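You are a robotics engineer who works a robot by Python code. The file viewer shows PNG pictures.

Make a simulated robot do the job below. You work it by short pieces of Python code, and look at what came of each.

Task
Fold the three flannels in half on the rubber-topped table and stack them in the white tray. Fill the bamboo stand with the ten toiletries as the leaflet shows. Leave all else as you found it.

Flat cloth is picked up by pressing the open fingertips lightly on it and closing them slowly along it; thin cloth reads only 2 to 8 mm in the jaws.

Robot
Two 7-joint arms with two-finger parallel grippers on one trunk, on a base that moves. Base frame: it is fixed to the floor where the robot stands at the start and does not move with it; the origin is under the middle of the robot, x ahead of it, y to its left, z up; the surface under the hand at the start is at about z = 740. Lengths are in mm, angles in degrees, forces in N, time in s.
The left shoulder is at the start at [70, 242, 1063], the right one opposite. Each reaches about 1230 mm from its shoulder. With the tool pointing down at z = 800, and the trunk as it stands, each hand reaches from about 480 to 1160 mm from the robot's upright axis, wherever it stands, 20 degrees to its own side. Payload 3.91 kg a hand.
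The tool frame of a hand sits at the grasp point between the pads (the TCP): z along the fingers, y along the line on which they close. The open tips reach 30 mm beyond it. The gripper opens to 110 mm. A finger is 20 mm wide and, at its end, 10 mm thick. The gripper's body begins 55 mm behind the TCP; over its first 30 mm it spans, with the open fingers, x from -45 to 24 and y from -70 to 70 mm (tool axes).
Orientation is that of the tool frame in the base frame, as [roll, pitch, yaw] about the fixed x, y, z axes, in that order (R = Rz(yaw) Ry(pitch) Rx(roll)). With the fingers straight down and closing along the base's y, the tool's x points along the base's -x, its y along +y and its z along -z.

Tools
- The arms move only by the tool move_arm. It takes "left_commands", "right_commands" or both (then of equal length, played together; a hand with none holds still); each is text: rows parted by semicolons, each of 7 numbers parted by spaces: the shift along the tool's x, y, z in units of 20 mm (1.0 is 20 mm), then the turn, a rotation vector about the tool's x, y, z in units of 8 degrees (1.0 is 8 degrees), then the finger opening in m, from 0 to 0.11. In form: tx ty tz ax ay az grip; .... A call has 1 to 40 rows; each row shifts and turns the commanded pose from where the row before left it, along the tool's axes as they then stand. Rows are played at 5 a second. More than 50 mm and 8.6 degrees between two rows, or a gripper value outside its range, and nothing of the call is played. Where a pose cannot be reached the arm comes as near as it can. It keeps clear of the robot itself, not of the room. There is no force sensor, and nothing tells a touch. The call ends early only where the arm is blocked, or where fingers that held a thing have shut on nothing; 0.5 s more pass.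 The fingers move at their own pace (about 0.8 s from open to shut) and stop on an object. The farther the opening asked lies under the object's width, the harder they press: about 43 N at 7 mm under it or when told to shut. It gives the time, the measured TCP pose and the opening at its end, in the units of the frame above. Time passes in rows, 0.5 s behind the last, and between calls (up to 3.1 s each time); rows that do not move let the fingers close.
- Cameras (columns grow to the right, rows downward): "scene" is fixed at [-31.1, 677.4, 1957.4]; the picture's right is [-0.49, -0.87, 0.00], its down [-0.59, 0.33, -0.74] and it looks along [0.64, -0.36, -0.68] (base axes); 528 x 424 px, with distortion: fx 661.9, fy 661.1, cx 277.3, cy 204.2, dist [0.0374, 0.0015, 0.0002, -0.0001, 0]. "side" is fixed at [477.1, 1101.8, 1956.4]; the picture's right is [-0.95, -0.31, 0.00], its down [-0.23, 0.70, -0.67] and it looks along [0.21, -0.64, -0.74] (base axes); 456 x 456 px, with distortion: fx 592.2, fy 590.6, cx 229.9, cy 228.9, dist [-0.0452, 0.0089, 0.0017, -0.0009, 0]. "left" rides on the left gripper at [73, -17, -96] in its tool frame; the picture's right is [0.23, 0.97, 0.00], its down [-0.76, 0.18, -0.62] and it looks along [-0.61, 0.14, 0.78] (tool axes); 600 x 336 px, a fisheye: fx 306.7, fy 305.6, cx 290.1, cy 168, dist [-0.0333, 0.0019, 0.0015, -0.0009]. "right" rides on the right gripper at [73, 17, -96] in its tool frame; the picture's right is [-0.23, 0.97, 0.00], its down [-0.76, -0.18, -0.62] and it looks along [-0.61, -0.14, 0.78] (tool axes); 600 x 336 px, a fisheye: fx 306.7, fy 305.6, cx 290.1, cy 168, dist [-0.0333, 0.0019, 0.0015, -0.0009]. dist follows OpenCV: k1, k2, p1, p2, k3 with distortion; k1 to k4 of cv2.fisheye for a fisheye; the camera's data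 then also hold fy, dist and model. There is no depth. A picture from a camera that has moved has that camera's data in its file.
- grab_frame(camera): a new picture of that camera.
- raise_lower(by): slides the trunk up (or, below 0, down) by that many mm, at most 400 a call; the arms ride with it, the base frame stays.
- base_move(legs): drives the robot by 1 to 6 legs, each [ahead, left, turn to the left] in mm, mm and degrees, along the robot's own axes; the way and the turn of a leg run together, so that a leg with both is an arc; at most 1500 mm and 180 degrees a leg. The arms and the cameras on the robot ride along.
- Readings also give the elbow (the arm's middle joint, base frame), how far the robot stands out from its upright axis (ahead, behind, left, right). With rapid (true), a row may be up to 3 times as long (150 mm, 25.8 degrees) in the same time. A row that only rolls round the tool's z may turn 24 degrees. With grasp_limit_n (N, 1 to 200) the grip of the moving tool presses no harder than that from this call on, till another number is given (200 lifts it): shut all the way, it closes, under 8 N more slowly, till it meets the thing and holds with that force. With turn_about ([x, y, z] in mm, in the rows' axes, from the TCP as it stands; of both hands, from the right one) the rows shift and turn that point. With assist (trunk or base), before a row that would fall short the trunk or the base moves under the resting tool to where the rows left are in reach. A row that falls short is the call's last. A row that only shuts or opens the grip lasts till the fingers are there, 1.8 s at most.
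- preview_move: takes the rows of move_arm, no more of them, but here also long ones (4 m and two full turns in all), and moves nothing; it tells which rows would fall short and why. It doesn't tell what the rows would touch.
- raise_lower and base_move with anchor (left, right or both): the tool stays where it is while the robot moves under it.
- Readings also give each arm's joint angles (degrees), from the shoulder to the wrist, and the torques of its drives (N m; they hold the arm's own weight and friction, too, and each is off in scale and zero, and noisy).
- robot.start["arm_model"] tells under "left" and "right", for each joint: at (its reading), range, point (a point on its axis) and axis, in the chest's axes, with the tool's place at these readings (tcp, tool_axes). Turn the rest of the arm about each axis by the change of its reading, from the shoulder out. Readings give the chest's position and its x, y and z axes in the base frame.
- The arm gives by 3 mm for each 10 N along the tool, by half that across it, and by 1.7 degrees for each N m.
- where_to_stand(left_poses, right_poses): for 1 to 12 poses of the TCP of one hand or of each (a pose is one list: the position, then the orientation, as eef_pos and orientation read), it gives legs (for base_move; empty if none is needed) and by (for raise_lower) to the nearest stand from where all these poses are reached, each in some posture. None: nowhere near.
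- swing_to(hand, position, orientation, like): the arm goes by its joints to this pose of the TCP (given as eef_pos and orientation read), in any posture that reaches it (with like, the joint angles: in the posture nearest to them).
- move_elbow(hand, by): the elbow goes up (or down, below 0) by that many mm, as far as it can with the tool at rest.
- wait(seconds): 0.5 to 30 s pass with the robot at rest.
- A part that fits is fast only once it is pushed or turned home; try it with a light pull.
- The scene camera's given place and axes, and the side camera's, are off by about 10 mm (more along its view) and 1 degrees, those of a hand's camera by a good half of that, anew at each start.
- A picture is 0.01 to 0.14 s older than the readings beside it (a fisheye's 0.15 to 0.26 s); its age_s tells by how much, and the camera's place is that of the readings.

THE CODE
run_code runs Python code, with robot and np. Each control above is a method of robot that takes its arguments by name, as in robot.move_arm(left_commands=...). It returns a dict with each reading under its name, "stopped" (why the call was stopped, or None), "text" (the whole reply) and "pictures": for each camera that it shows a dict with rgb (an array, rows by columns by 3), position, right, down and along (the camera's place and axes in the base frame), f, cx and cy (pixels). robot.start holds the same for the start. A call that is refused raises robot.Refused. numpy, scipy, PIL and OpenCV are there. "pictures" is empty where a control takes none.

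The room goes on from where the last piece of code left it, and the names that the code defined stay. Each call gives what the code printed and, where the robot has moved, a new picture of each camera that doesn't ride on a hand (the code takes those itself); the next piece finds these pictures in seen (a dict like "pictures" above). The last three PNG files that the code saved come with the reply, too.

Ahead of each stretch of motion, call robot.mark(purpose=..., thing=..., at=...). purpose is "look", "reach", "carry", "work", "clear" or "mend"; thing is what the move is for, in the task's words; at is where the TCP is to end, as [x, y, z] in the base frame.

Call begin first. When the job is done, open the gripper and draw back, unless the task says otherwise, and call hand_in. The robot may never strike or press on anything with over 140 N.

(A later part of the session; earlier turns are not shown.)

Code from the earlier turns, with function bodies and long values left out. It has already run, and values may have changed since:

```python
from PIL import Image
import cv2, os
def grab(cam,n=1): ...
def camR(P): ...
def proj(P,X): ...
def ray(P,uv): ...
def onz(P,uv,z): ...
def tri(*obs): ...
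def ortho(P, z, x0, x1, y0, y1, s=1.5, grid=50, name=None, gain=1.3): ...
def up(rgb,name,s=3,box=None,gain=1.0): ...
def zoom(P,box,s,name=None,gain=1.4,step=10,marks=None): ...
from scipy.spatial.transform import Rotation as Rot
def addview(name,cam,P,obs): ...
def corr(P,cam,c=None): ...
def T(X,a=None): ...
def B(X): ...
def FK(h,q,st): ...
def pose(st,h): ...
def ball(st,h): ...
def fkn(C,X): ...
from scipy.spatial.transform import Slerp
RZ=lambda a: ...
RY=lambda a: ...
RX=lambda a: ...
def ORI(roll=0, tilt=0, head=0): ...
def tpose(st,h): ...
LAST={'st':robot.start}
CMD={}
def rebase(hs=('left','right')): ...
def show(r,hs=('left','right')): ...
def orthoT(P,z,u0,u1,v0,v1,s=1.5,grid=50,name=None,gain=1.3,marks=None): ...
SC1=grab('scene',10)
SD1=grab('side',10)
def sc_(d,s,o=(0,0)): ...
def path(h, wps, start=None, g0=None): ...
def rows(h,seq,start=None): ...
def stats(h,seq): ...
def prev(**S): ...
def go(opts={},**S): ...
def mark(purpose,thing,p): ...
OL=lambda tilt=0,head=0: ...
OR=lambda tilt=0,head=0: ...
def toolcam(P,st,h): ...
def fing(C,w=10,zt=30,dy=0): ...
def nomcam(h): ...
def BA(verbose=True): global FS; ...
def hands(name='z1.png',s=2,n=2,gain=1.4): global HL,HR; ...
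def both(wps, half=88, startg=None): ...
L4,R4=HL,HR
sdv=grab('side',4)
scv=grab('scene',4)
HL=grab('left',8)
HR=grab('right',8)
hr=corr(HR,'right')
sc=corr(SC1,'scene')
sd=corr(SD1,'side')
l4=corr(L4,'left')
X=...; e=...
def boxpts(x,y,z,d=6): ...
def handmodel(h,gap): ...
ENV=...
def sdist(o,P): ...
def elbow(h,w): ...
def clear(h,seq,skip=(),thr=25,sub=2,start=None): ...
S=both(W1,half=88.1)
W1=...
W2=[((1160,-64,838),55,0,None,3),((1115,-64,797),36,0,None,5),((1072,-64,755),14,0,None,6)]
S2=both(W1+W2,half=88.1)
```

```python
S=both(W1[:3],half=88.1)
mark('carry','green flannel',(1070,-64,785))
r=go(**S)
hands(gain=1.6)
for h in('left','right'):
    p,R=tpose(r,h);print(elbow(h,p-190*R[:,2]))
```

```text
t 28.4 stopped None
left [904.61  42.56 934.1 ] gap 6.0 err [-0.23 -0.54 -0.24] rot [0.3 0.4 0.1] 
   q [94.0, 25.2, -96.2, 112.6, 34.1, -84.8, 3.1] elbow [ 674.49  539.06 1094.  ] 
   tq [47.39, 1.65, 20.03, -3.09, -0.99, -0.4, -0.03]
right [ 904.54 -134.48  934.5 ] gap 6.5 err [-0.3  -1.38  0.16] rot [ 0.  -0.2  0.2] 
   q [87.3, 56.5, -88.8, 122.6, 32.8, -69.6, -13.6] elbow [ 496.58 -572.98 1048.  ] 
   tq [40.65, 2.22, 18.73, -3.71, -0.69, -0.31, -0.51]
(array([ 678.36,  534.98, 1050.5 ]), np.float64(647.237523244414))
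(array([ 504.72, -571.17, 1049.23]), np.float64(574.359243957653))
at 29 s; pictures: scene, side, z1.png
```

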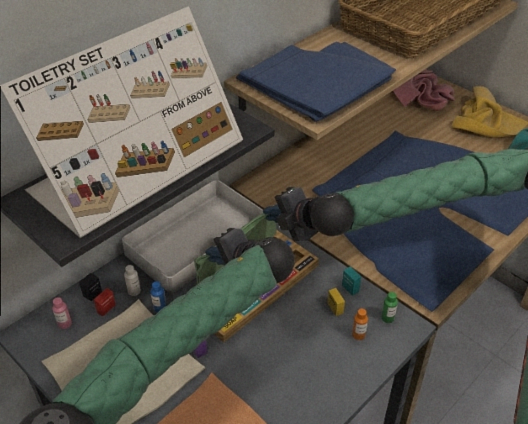

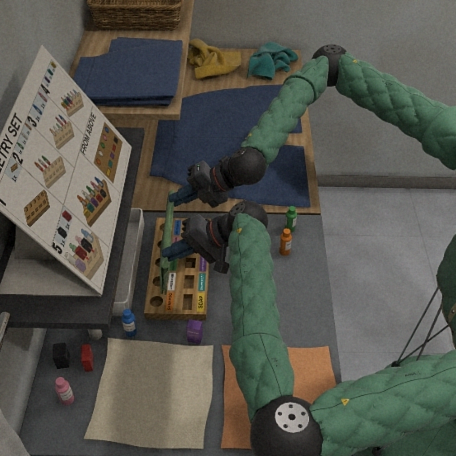

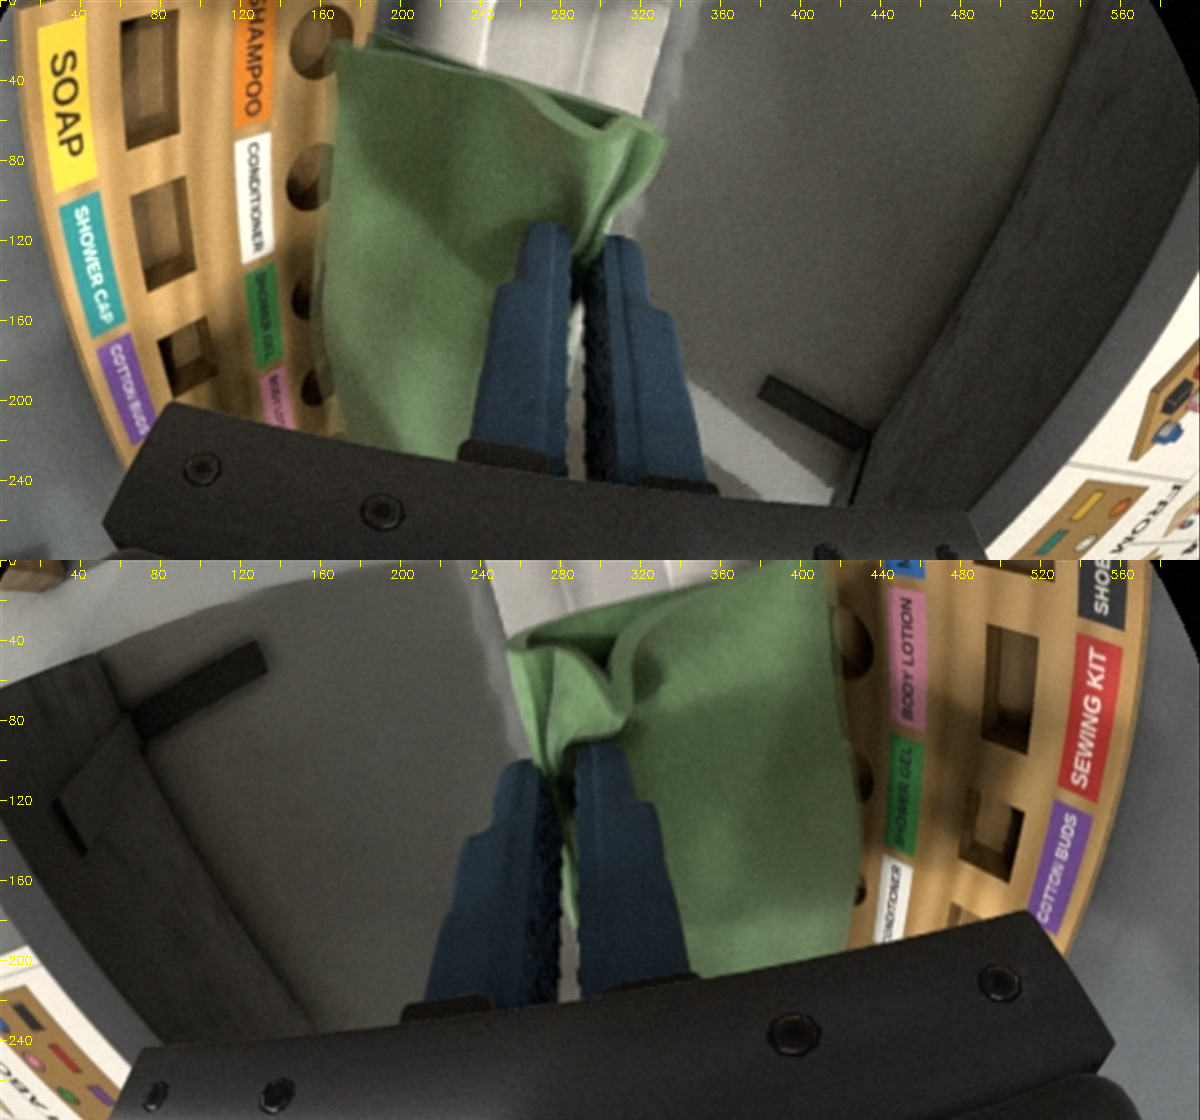

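```python
L5,R5=HL,HR
ENV['brR']=('box',(1040,1230),(-195,-155),(1053,1061));ENV['brL']=('box',(1040,1230),(270,310),(1053,1061))
S=both([((1050,-64,914),66,0,None,5),((1135,-64,890),67,0,None,4),((1180,-64,862),64,0,None,4)],half=88.1)
for h in S: clear(h,S[h],thr=45)
r=go(**S)
hands(gain=1.6)
scv=grab('scene',4);zoom(scv,(100,150,300,310),6,'z2.png')
```

```text
left wrist dist 657..876 finger-wall 36@12; body-shelf 40@5
right wrist dist 586..818 finger-wall 36@12; forearm-wshelf 39@11; body-shelf 40@5
t 33.3 stopped None
left [1152.68   23.13  875.1 ] gap 6.0 err [-0.36 -0.97 -0.05] rot [ 0.2  0.1 -0.2] 
   q [89.0, 14.4, -99.2, 75.9, 25.3, -60.2, -3.7] elbow [ 702.67  441.76 1051.  ] 
   tq [55.21, 1.73, 19.03, -3.39, -0.81, -0.3, -0.07]
right [1152.36 -154.04  876.4 ] gap 6.3 err [-0.68 -1.94  1.25] rot [-0.  -0.   0.1] 
   q [83.0, 42.0, -89.5, 86.9, 25.6, -47.7, -18.3] elbow [ 591.29 -477.27 1014.  ] 
   tq [52.84, 2.36, 20.33, -3.96, -0.42, 0.05, -0.59]
at 35 s; pictures: scene, side, z1.png, z2.png
```

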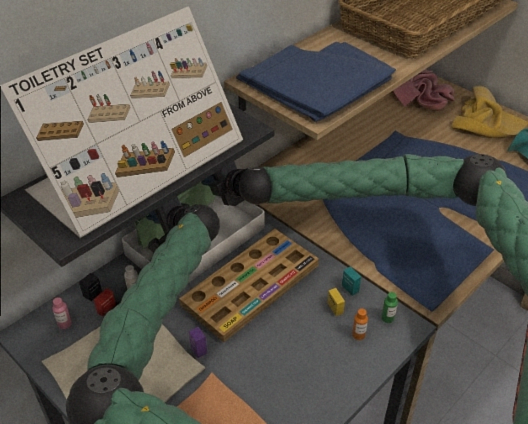

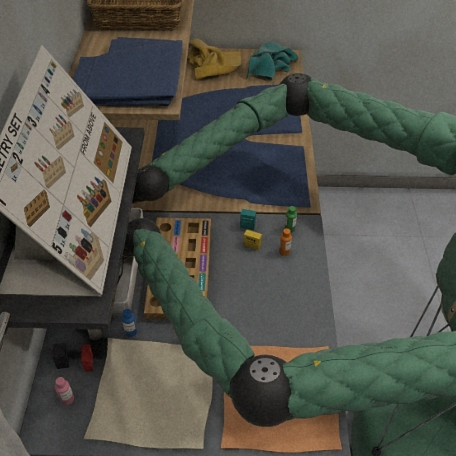

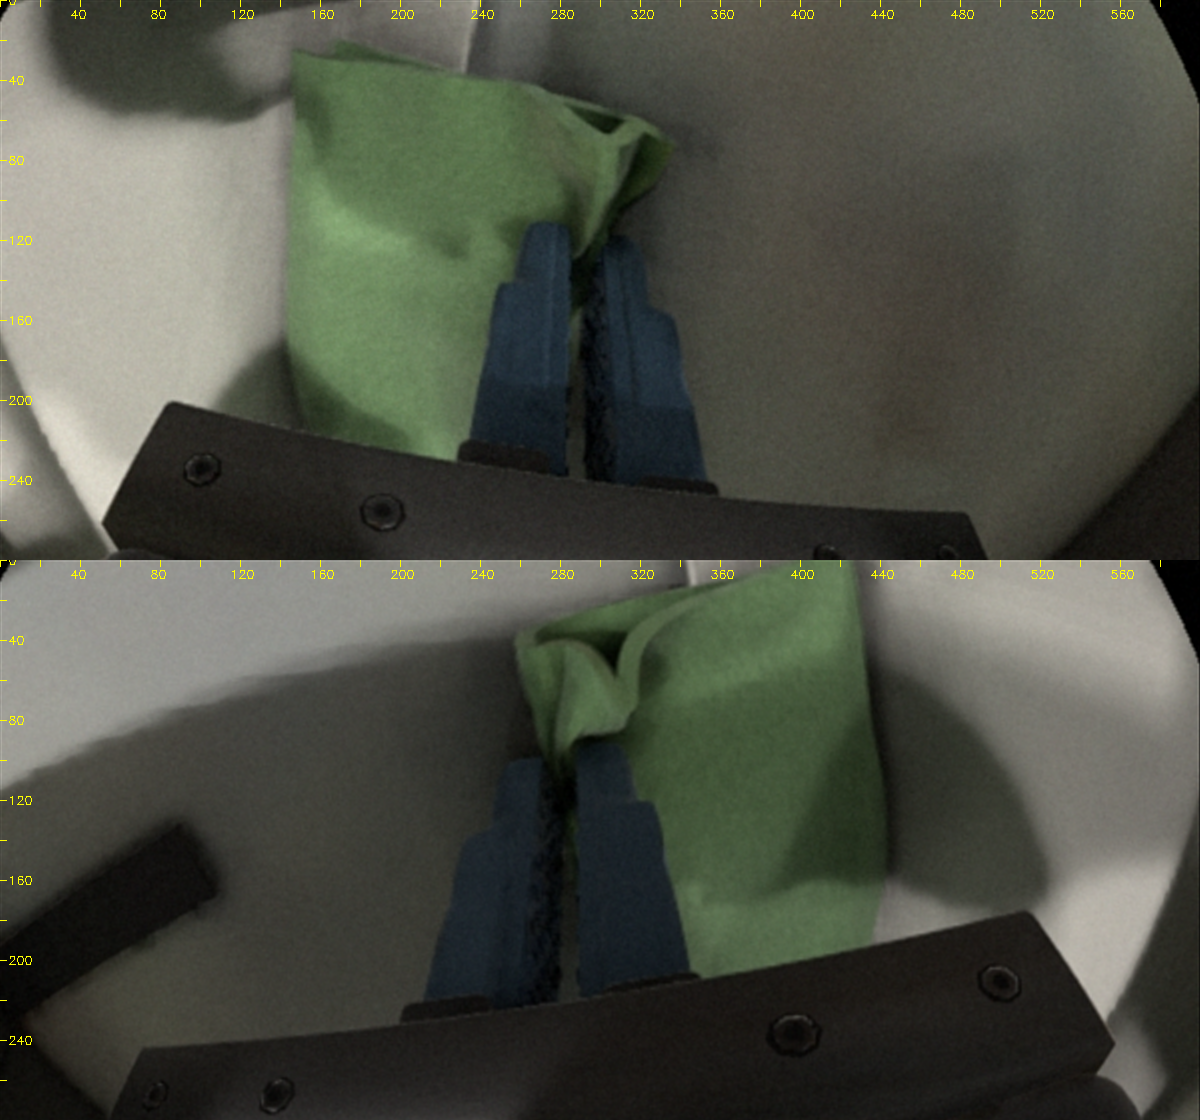

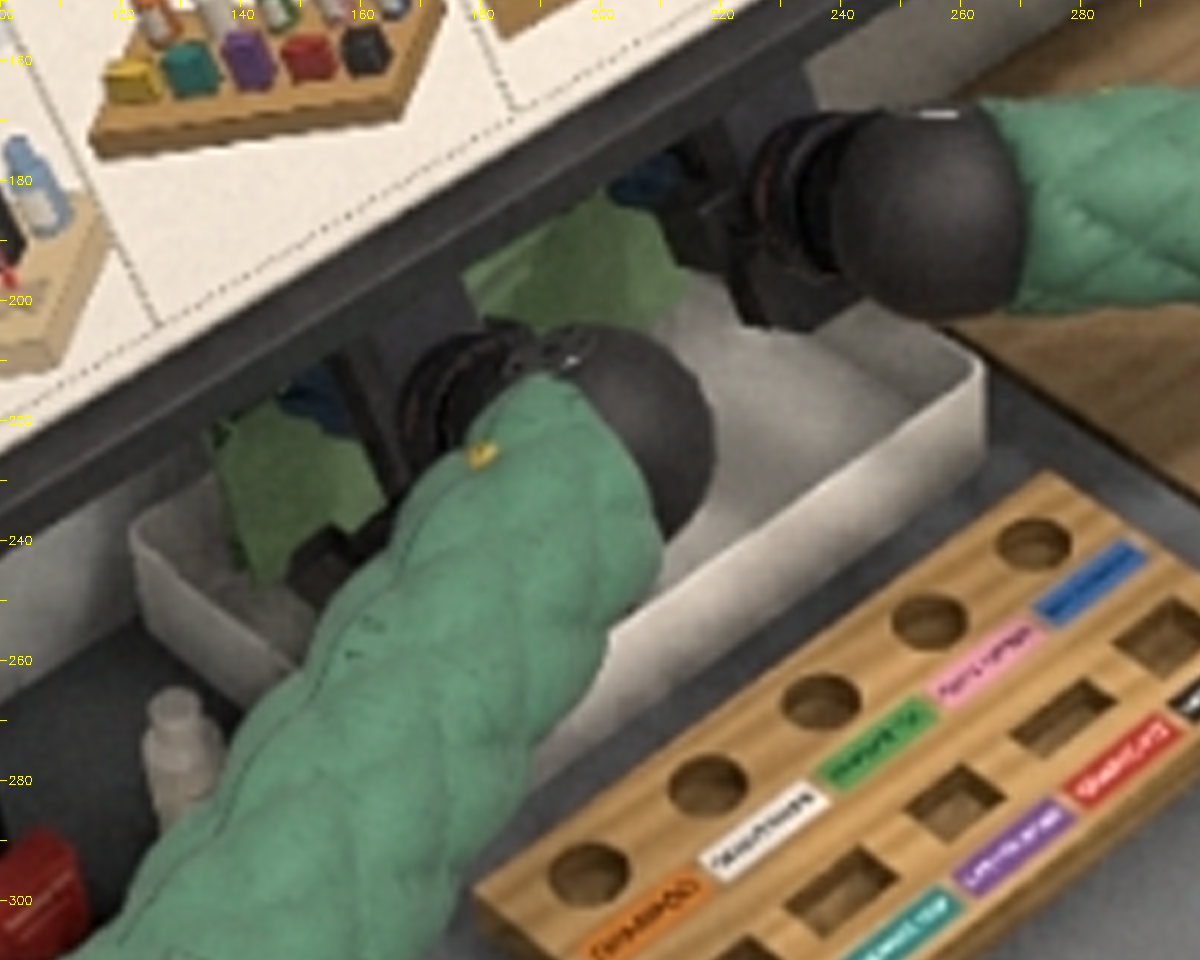

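```python
hl=corr(HL,'left');hr=corr(HR,'right');s_=corr(scv,'scene')
for a,b in(((143.5,247.8),(147,25)),((139.5,244.5),(168,21))):
    X,e=tri((s_,a),(hl,b));print(T(X),e)
for uv in[(147,25),(168,21),(143,100),(143,160)]: print(uv,T(onz(hl,uv,757)))
for uv in[(427,1),(436,80),(443,140)]: print(uv,T(onz(hr,uv,757)))
```

```text
[1162.1    60.86  777.58] [0.7619328536782567, 0.7619328536788191]
[1181.69   58.98  773.42] [0.7786697550902356, 0.7786697550902514]
(147, 25) [1178.39   54.69  757.  ]
(168, 21) [1196.5    54.34  757.  ]
(143, 100) [1176.23    3.06  757.  ]
(143, 160) [1172.75  -46.12  757.  ]
(427, 1) [1184.97 -187.24  757.  ]
(436, 80) [1180.55 -135.06  757.  ]
(443, 140) [1171.91  -91.69  757.  ]
at 35 s; pictures: none, as the robot has not moved
```

```python
S=both([((1158,-64,840),56,0,None,4),((1115,-64,799),37,0,None,6),((1071,-64,756),15,0,None,7)],half=88.1)
for h in S: clear(h,S[h],thr=35)
r=go(**S)
hands(gain=1.6)
scv=grab('scene',4);zoom(scv,(100,150,300,310),6,'z2.png')
```

```text
left wrist dist 867..902 finger-table 9@16; finger-trayF 10@16; body-trayF 25@9; forearm-shelf 29@13
right wrist dist 809..846 finger-table 9@16; finger-trayF 10@16; forearm-wshelf 24@14; body-trayF 25@9; forearm-shelf 31@14
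t 38.6 stopped None
left [1062.72   23.75  784.5 ] gap 4.3 err [-0.51 -0.35 -0.48] rot [-0.1 -0.6 -0.3] 
   q [86.2, 13.0, -93.0, 70.5, 73.9, -76.5, -30.2] elbow [ 704.66  427.58 1023.  ] 
   tq [54.71, 1.97, 17.04, -1.93, -0.26, -0.52, 0.0]
right [1062.72 -153.41  786.4 ] gap 6.1 err [-0.52 -1.31  1.42] rot [ 0.1 -0.1 -0.1] 
   q [87.7, 39.3, -94.8, 81.4, 78.1, -72.0, -45.5] elbow [ 609.05 -456.52 1039.  ] 
   tq [50.7, 1.93, 19.36, -5.01, -0.68, -0.44, -0.47]
at 39 s; pictures: scene, side, z1.png, z2.png
```

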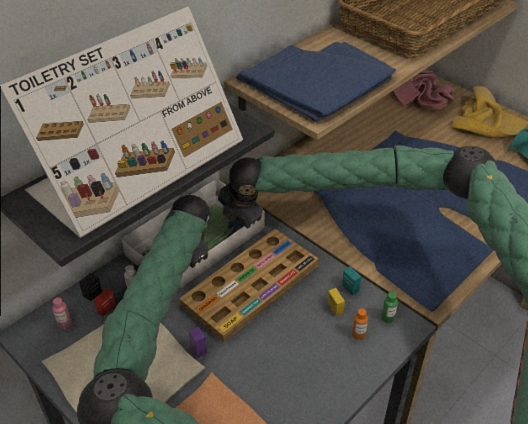

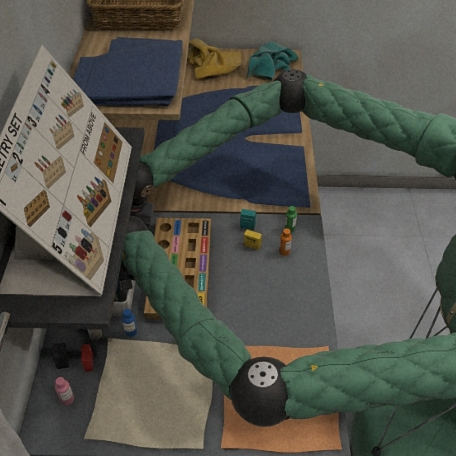

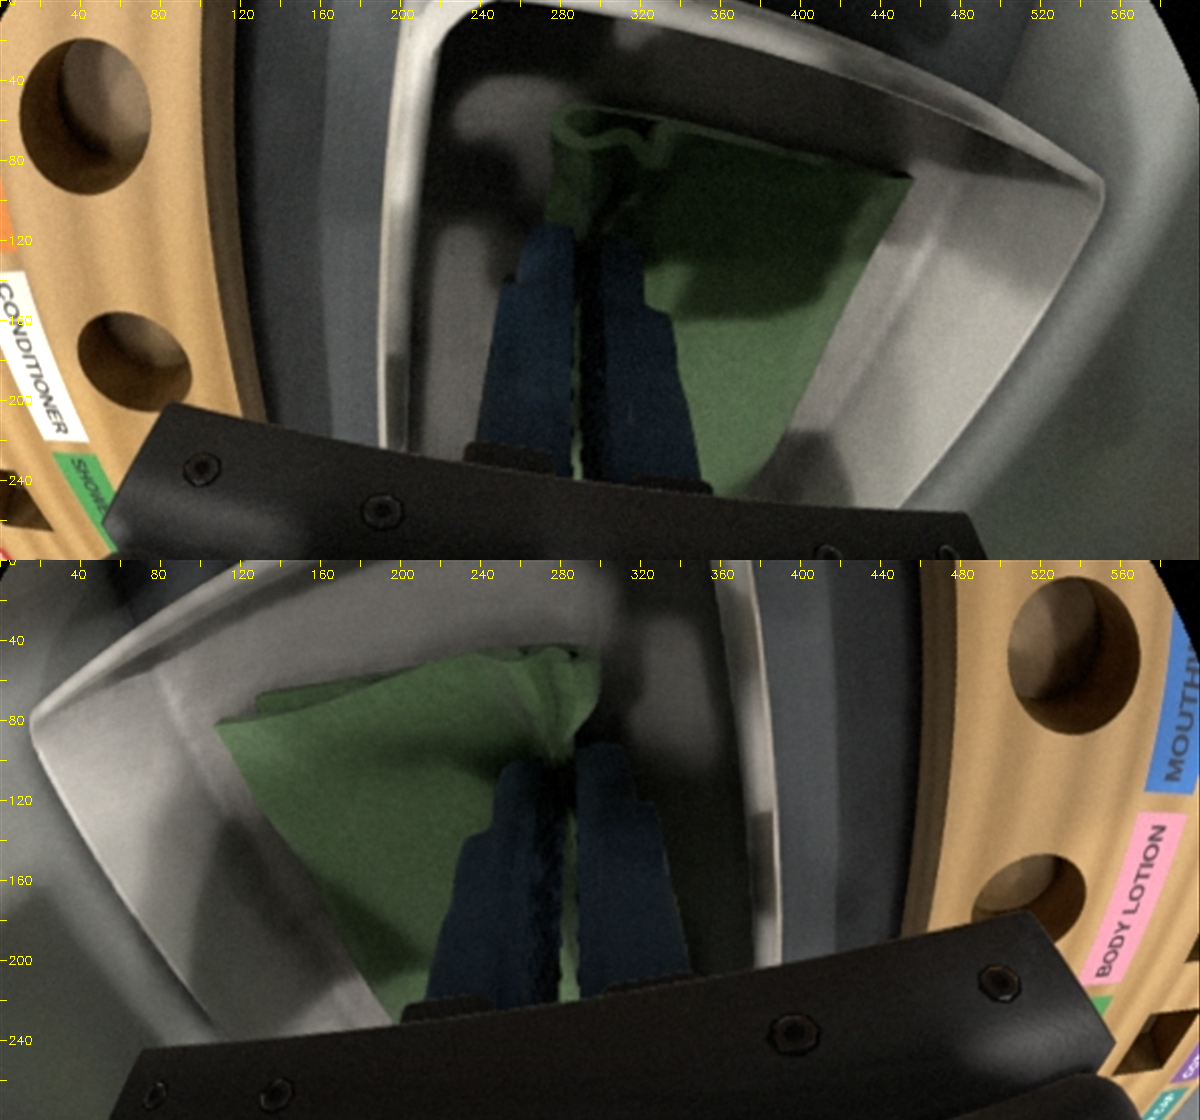

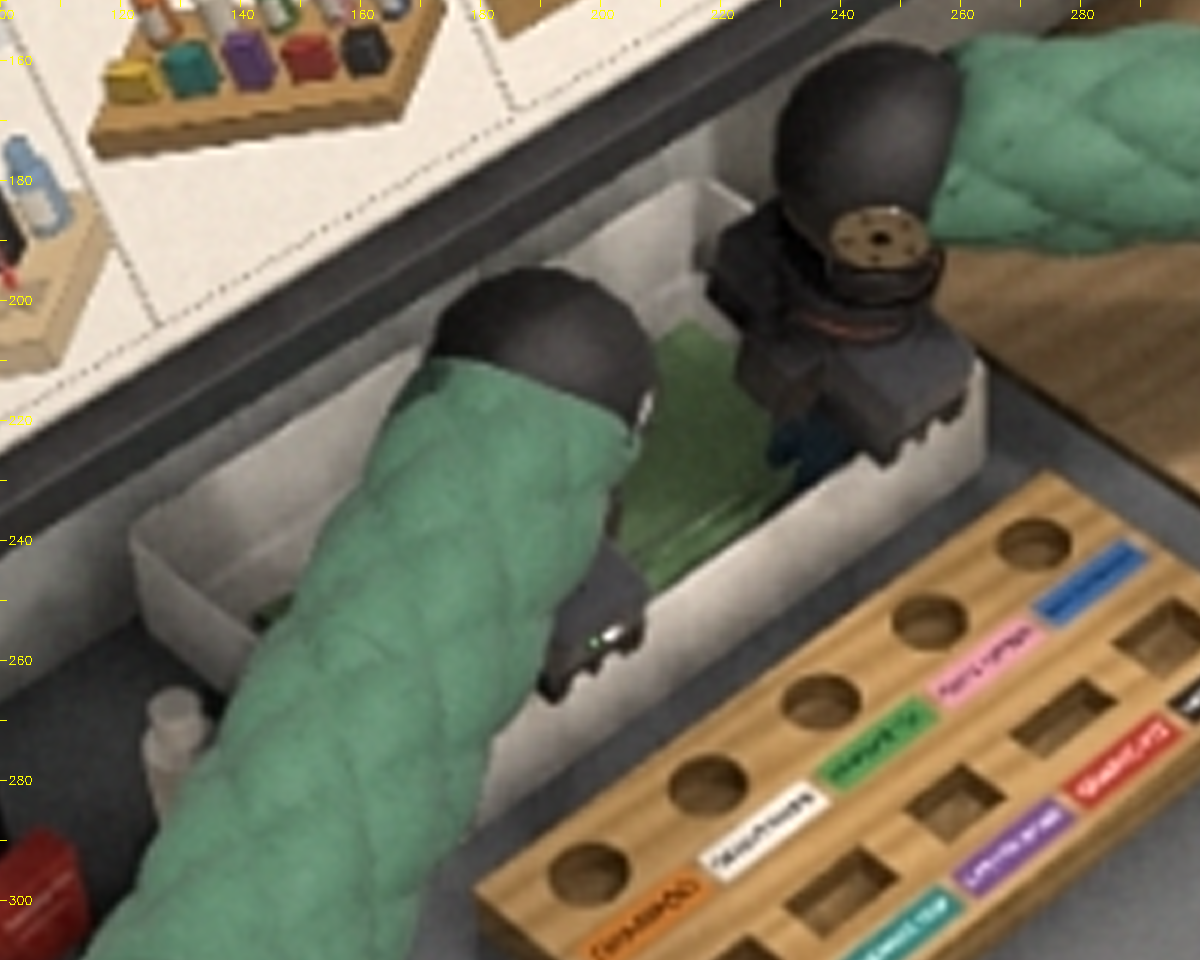

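```python
L6,R6=HL,HR
S=both([((1072,-64,758),14,0,0.022,2),((1068,-64,785),24,0,0.024,4)],half=88.1)
for h in S: clear(h,S[h],thr=35)
mark('clear','green flannel',(1056,-64,812))
r=go(**S)
hands(gain=2.0,n=5)
```

```text
left wrist dist 868..907 finger-trayF 1@4; finger-table 9@1; forearm-shelf 24@5; ball-shelf 26@5; body-trayF 26@0
right wrist dist 809..851 finger-trayF 1@4; finger-table 9@1; forearm-wshelf 21@5; ball-shelf 26@5; body-trayF 26@0; forearm-shelf 28@5
t 40.4 stopped None
left [1055.29   23.7   812.6 ] gap 22.3 err [-0.51 -0.4   0.19] rot [0.2 0.1 0. ] 
   q [88.0, 15.2, -93.8, 77.0, 66.7, -74.6, -24.0] elbow [ 701.54  448.37 1038.  ] 
   tq [54.38, -0.62, 19.22, -1.63, -0.32, 0.15, 0.01]
right [1055.37 -153.17  814.4 ] gap 22.3 err [-0.43 -1.07  1.99] rot [ 0.1 -0.   0. ] 
   q [88.6, 42.3, -94.4, 88.0, 70.4, -68.0, -39.9] elbow [ 591.67 -479.48 1046.  ] 
   tq [52.43, 0.22, 19.47, -3.94, -0.04, 0.22, -0.38]
at 41 s; pictures: scene, side, z1.png
```

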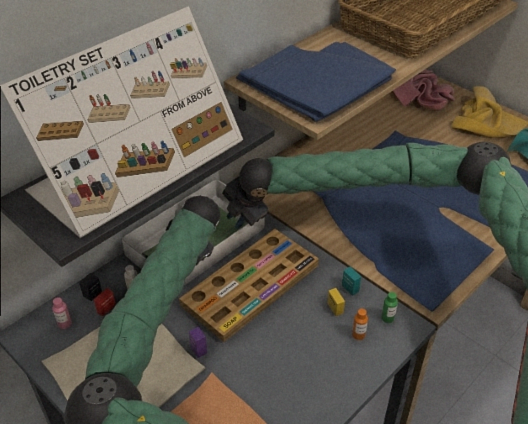

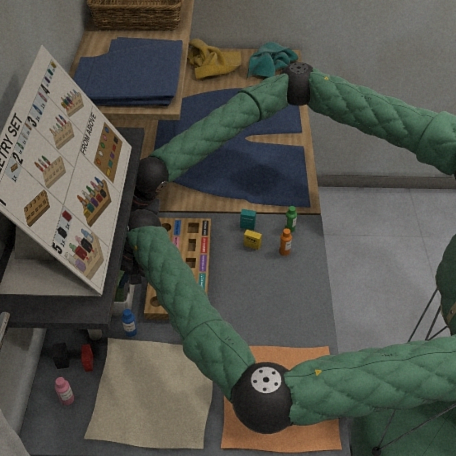

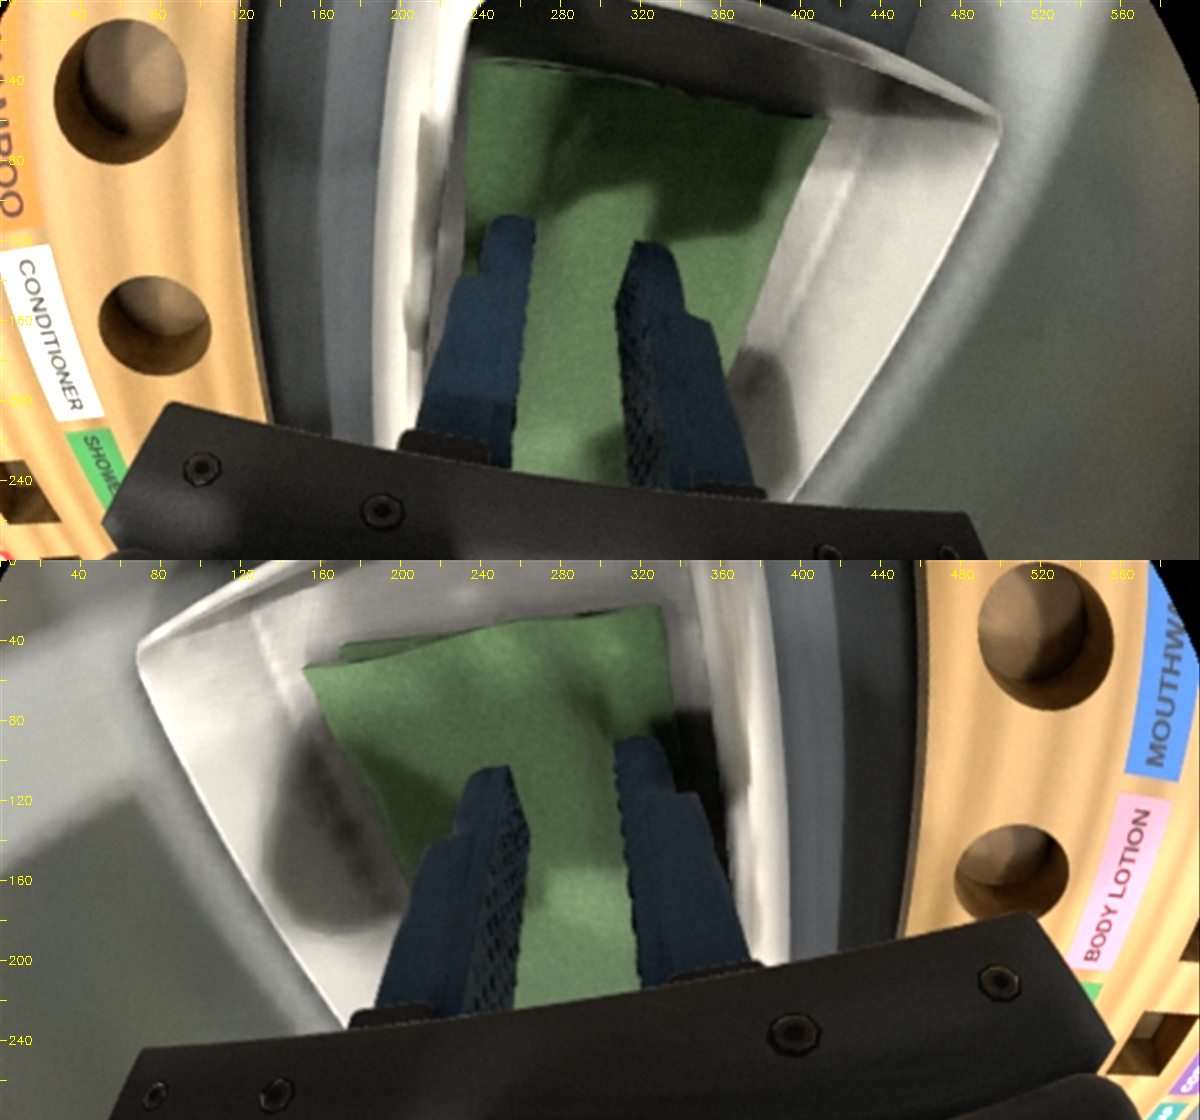

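```python
L7,R7=HL,HR
hl=corr(HL,'left');hr=corr(HR,'right')
Image.fromarray(np.hstack([orthoT(hl,751,1010,1230,-40,110,s=4,grid=20,gain=2.5),orthoT(hr,751,1010,1230,-230,-80,s=4,grid=20,gain=2.5)])).save('o1.png')
Image.fromarray(np.vstack([zoom(HL,(220,15,430,85),7,gain=4),zoom(HR,(140,10,350,80),7,gain=2.5)])).save('z1.png')
for n,a,b,c,d in[('topR',R6,(107,82),R7,(151.5,53)),('lowR',R6,(128,66.5),R7,(170.5,43)),('topL',L6,(457,89),L7,(415,59))]:
    h='right' if n[-1]=='R' else 'left'
    X,e=tri((corr(a,h),b),(corr(c,h),d));print(n,T(X),e)
```

```text
topR [1206.52 -182.66  734.51] [0.0534415414643539, 0.05344154146404493]
lowR [1289.23 -167.18  635.43] [0.6766002189748985, 0.6766002189748284]
topL [1130.5    71.99  787.33] [0.2244782303250906, 0.2244782303250117]
at 41 s; pictures: o1.png, z1.png
```

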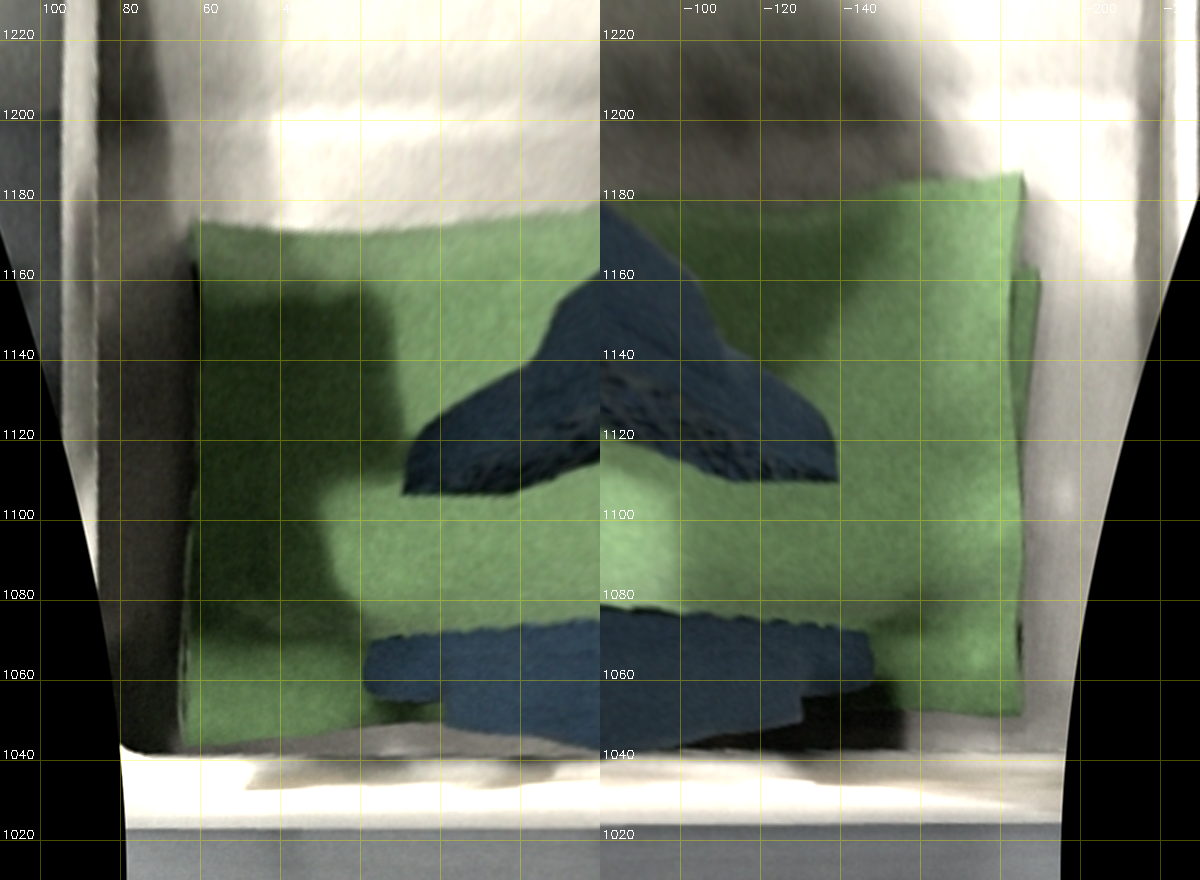

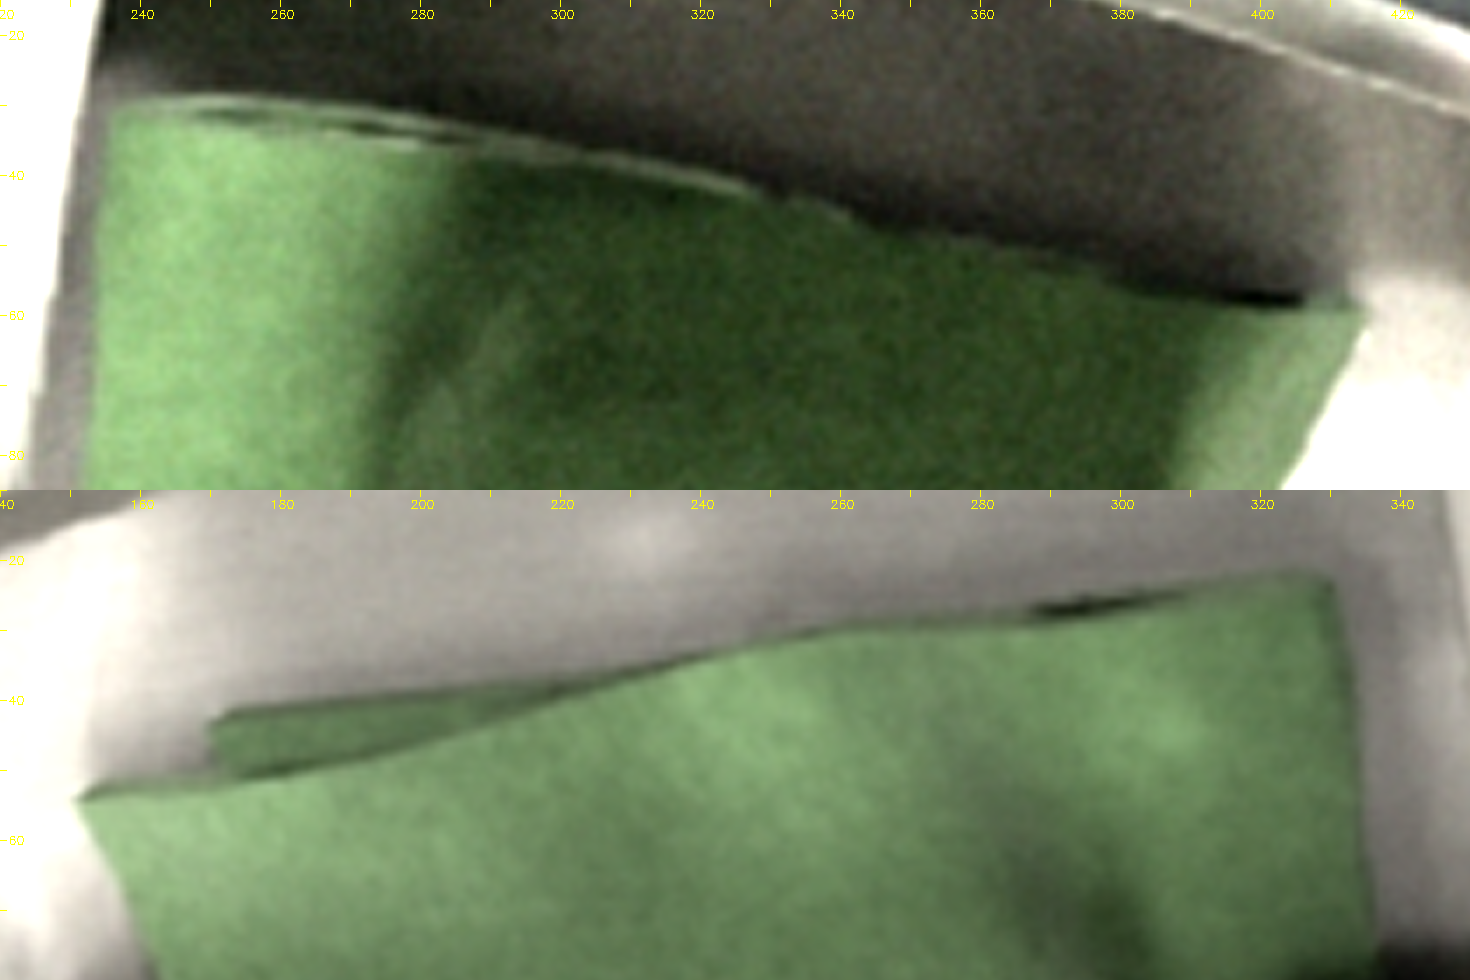

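```python
def outline(P,z,u0,u1,v0,v1,maskf,s=2):
    im=orthoT(P,z,u0,u1,v0,v1,s=s,grid=0,gain=1).astype(float);m=maskf(im).astype(np.uint8)
    m=cv2.morphologyEx(m,cv2.MORPH_OPEN,np.ones((5,5)))
    n,lab,stt,_=cv2.connectedComponentsWithStats(m);k=1+np.argmax(stt[1:,4]);m=lab==k
    return m,(lambda v:(u1-np.where(m[:,int((v1-v)*s)])[0][[0,-1]]/s)),(lambda u:(v1-np.where(m[int((u1-u)*s)])[0][[0,-1]]/s))
sd=corr(SD1,'side')
m,eu,ev=outline(sd,746,520,810,150,440,lambda im:(im[...,0]-im[...,2])>45)
for v in(410,382,350,294,240,206,175): print(v,eu(v),eu(v).mean())
for u in(560,670,780): print(u,ev(u),ev(u).mean())
m,eu,ev=outline(sd,746,806,1095,140,440,lambda im:(im[...,0]>105)&(im[...,1]>95)&(im[...,0]-im[...,2]>12))
print('beige')
for v in(398,375,340,290,240,200,172): print(v,eu(v),eu(v).mean())
for u in(840,950,1055): print(u,ev(u),ev(u).mean())
W=[((1066,-64,815),33,0,0.024,3),((1020,-60,842),40,0,0.026,3),((900,0,855),28,0,0.03,4),((740,200,835),8,0,0.03,7),((673,294,782),0,1,0.03,5)]
S=both(W)
for h in S: clear(h,S[h],thr=35)
prev(**S);
```

```text
410 [791.5 541.5] 666.5
382 [788.5 543.5] 666.0
350 [786.5 541.5] 664.0
294 [788.5 536. ] 662.25
240 [787.5 540.5] 664.0
206 [790.  544.5] 667.25
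175 [795.5 546. ] 670.75
560 [415.5 169. ] 292.25
670 [423. 170.] 296.5
780 [416.5 170. ] 293.25
beige
398 [1079.   828.5] 953.75
375 [1075.  827.] 951.0
340 [1069.5  821.5] 945.5
290 [1068.   814.5] 941.25
240 [1063.  817.] 940.0
200 [1061.  817.] 939.0
172 [1059.   817.5] 938.25
840 [418.5 172.5] 295.5
950 [418. 164.] 291.0
1055 [404. 158.] 281.0
left wrist dist 503..863 finger-trayF 2@0; ball-shelf 23@1; forearm-shelf 24@0
right wrist dist 589..804 finger-trayF 2@0; forearm-wshelf 21@0; ball-shelf 23@1; forearm-shelf 28@0
left: 22 rows, max 39.3 mm 3.0 deg
right: 22 rows, max 39.3 mm 3.0 deg
every row is in reach
at 41 s; pictures: scene, side
```

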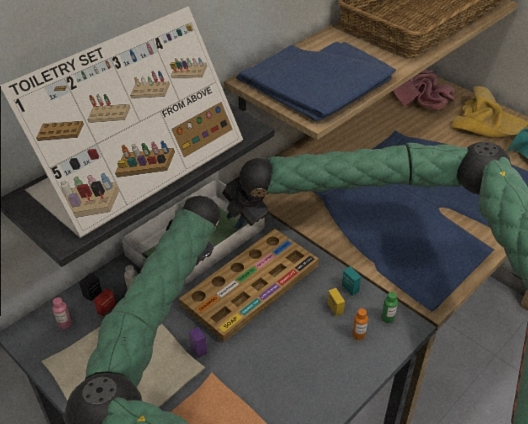

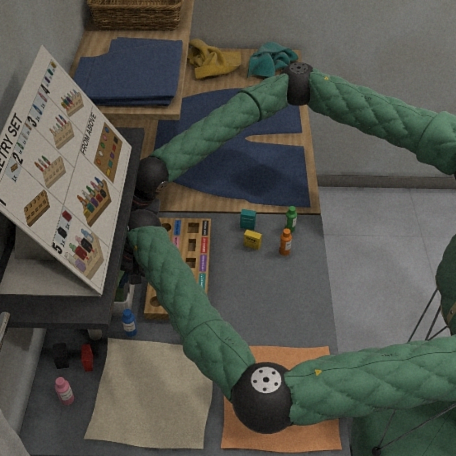

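```python
W=[((1073,-64,815),34,0,0.024,3),((1025,-60,845),41,0,0.026,3),((900,0,855),28,0,0.03,4),((740,205,830),8,0,0.03,7),((673,294,775),0,0.5,0.03,5),((672,295,751),0,0.5,0.03,3),((672,295,742.3),0,0.5,0.03,3)]
S=both(W)
for h in S: clear(h,S[h],thr=30)
mark('reach','orange flannel',(672,295,773))
r=go(**S)
hands()
```

```text
left wrist dist 501..864 finger-table -1@27; finger-trayF 3@0; ball-shelf 23@1; forearm-shelf 23@0
right wrist dist 590..805 finger-table -1@27; finger-trayF 3@0; forearm-wshelf 21@0; ball-shelf 23@1; forearm-shelf 28@0
t 46.5 stopped None
left [670.54 384.82 774.3 ] gap 28.3 err [-0.69  1.82  2.  ] rot [ 0.3 -0.1 -0.2] 
   q [86.7, 65.4, -97.9, 130.9, 81.0, -82.9, -23.3] elbow [ 429.01  818.95 1039.  ] 
   tq [28.5, 1.98, 15.98, -0.21, -0.05, 0.02, -0.01]
right [672.93 207.98 774.  ] gap 29.2 err [0.17 0.97 1.7 ] rot [-0.   0.1 -0.1] 
   q [84.6, 20.0, -94.9, 116.4, 82.1, -86.2, 6.3] elbow [ 686.63 -292.96 1007.  ] 
   tq [46.66, -1.12, 17.08, -2.29, 0.18, -0.3, -0.51]
at 47 s; pictures: scene, side, z1.png
```

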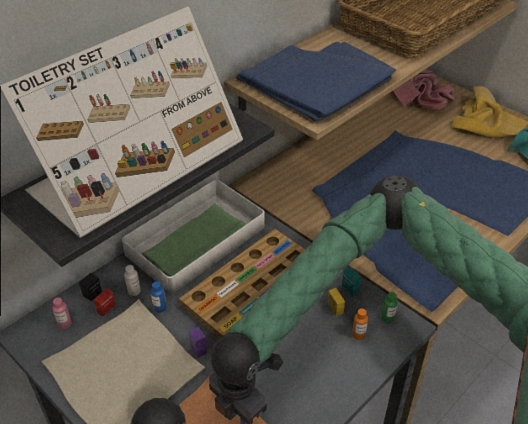

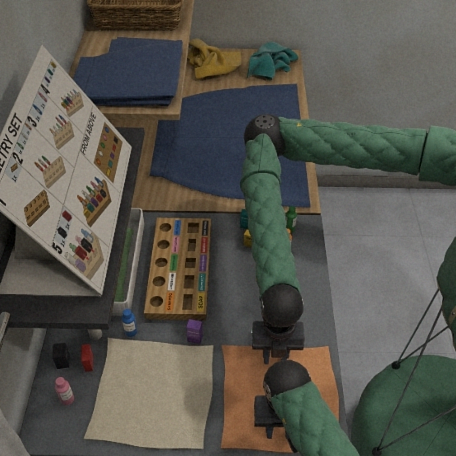

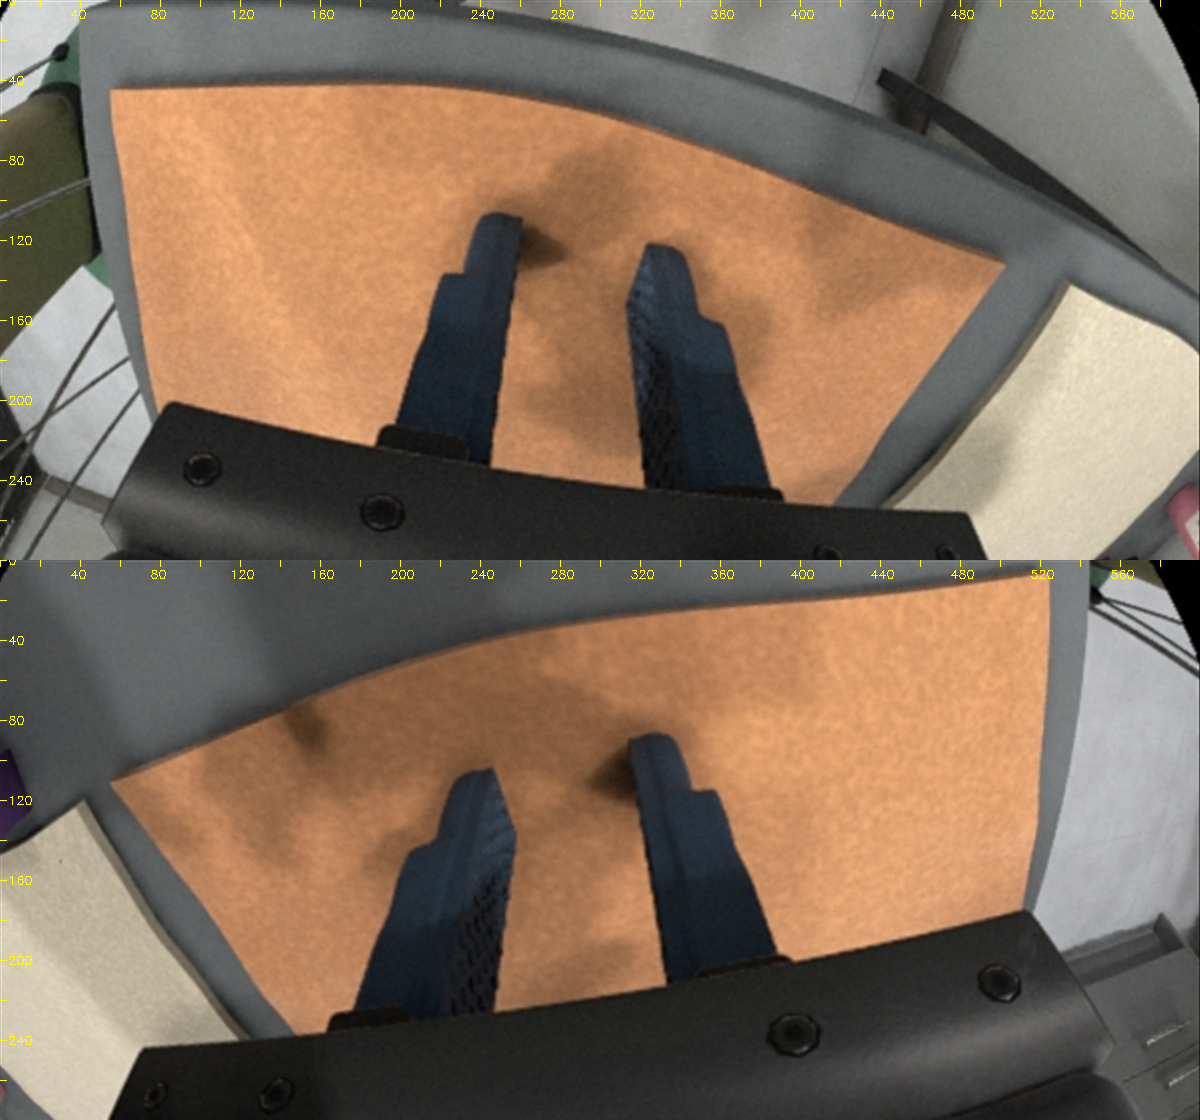

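```python
L8,R8=HL,HR
scv=grab('scene',8)
orthoT(corr(scv,'scene'),751,980,1260,-280,180,s=3,name='o1.png',grid=20,gain=1.6)
mark('work','orange flannel',(672,295,774))
r=go(left=path('left',[(None,None,0.0,5)]),right=path('right',[(None,None,0.0,5)]))
hands()
```

```text
t 48.7 stopped None
left [670.86 384.82 774.1 ] gap 0.0 err [-0.37  1.83  1.8 ] rot [ 0.1  0.  -0. ] 
   q [86.6, 65.4, -97.8, 130.8, 81.3, -82.8, -23.3] elbow [ 429.01  818.95 1039.  ] 
   tq [28.17, 2.26, 16.22, -0.03, -0.05, 0.05, -0.04]
right [673.44 207.93 774.3 ] gap 3.4 err [0.67 0.93 2.  ] rot [-0.   0.1 -0.1] 
   q [84.6, 20.0, -94.8, 116.3, 82.1, -86.2, 6.3] elbow [ 686.34 -293.92 1007.  ] 
   tq [46.31, -1.3, 17.51, -1.69, 0.18, -0.18, -0.5]
at 49 s; pictures: scene, side, o1.png, z1.png
```

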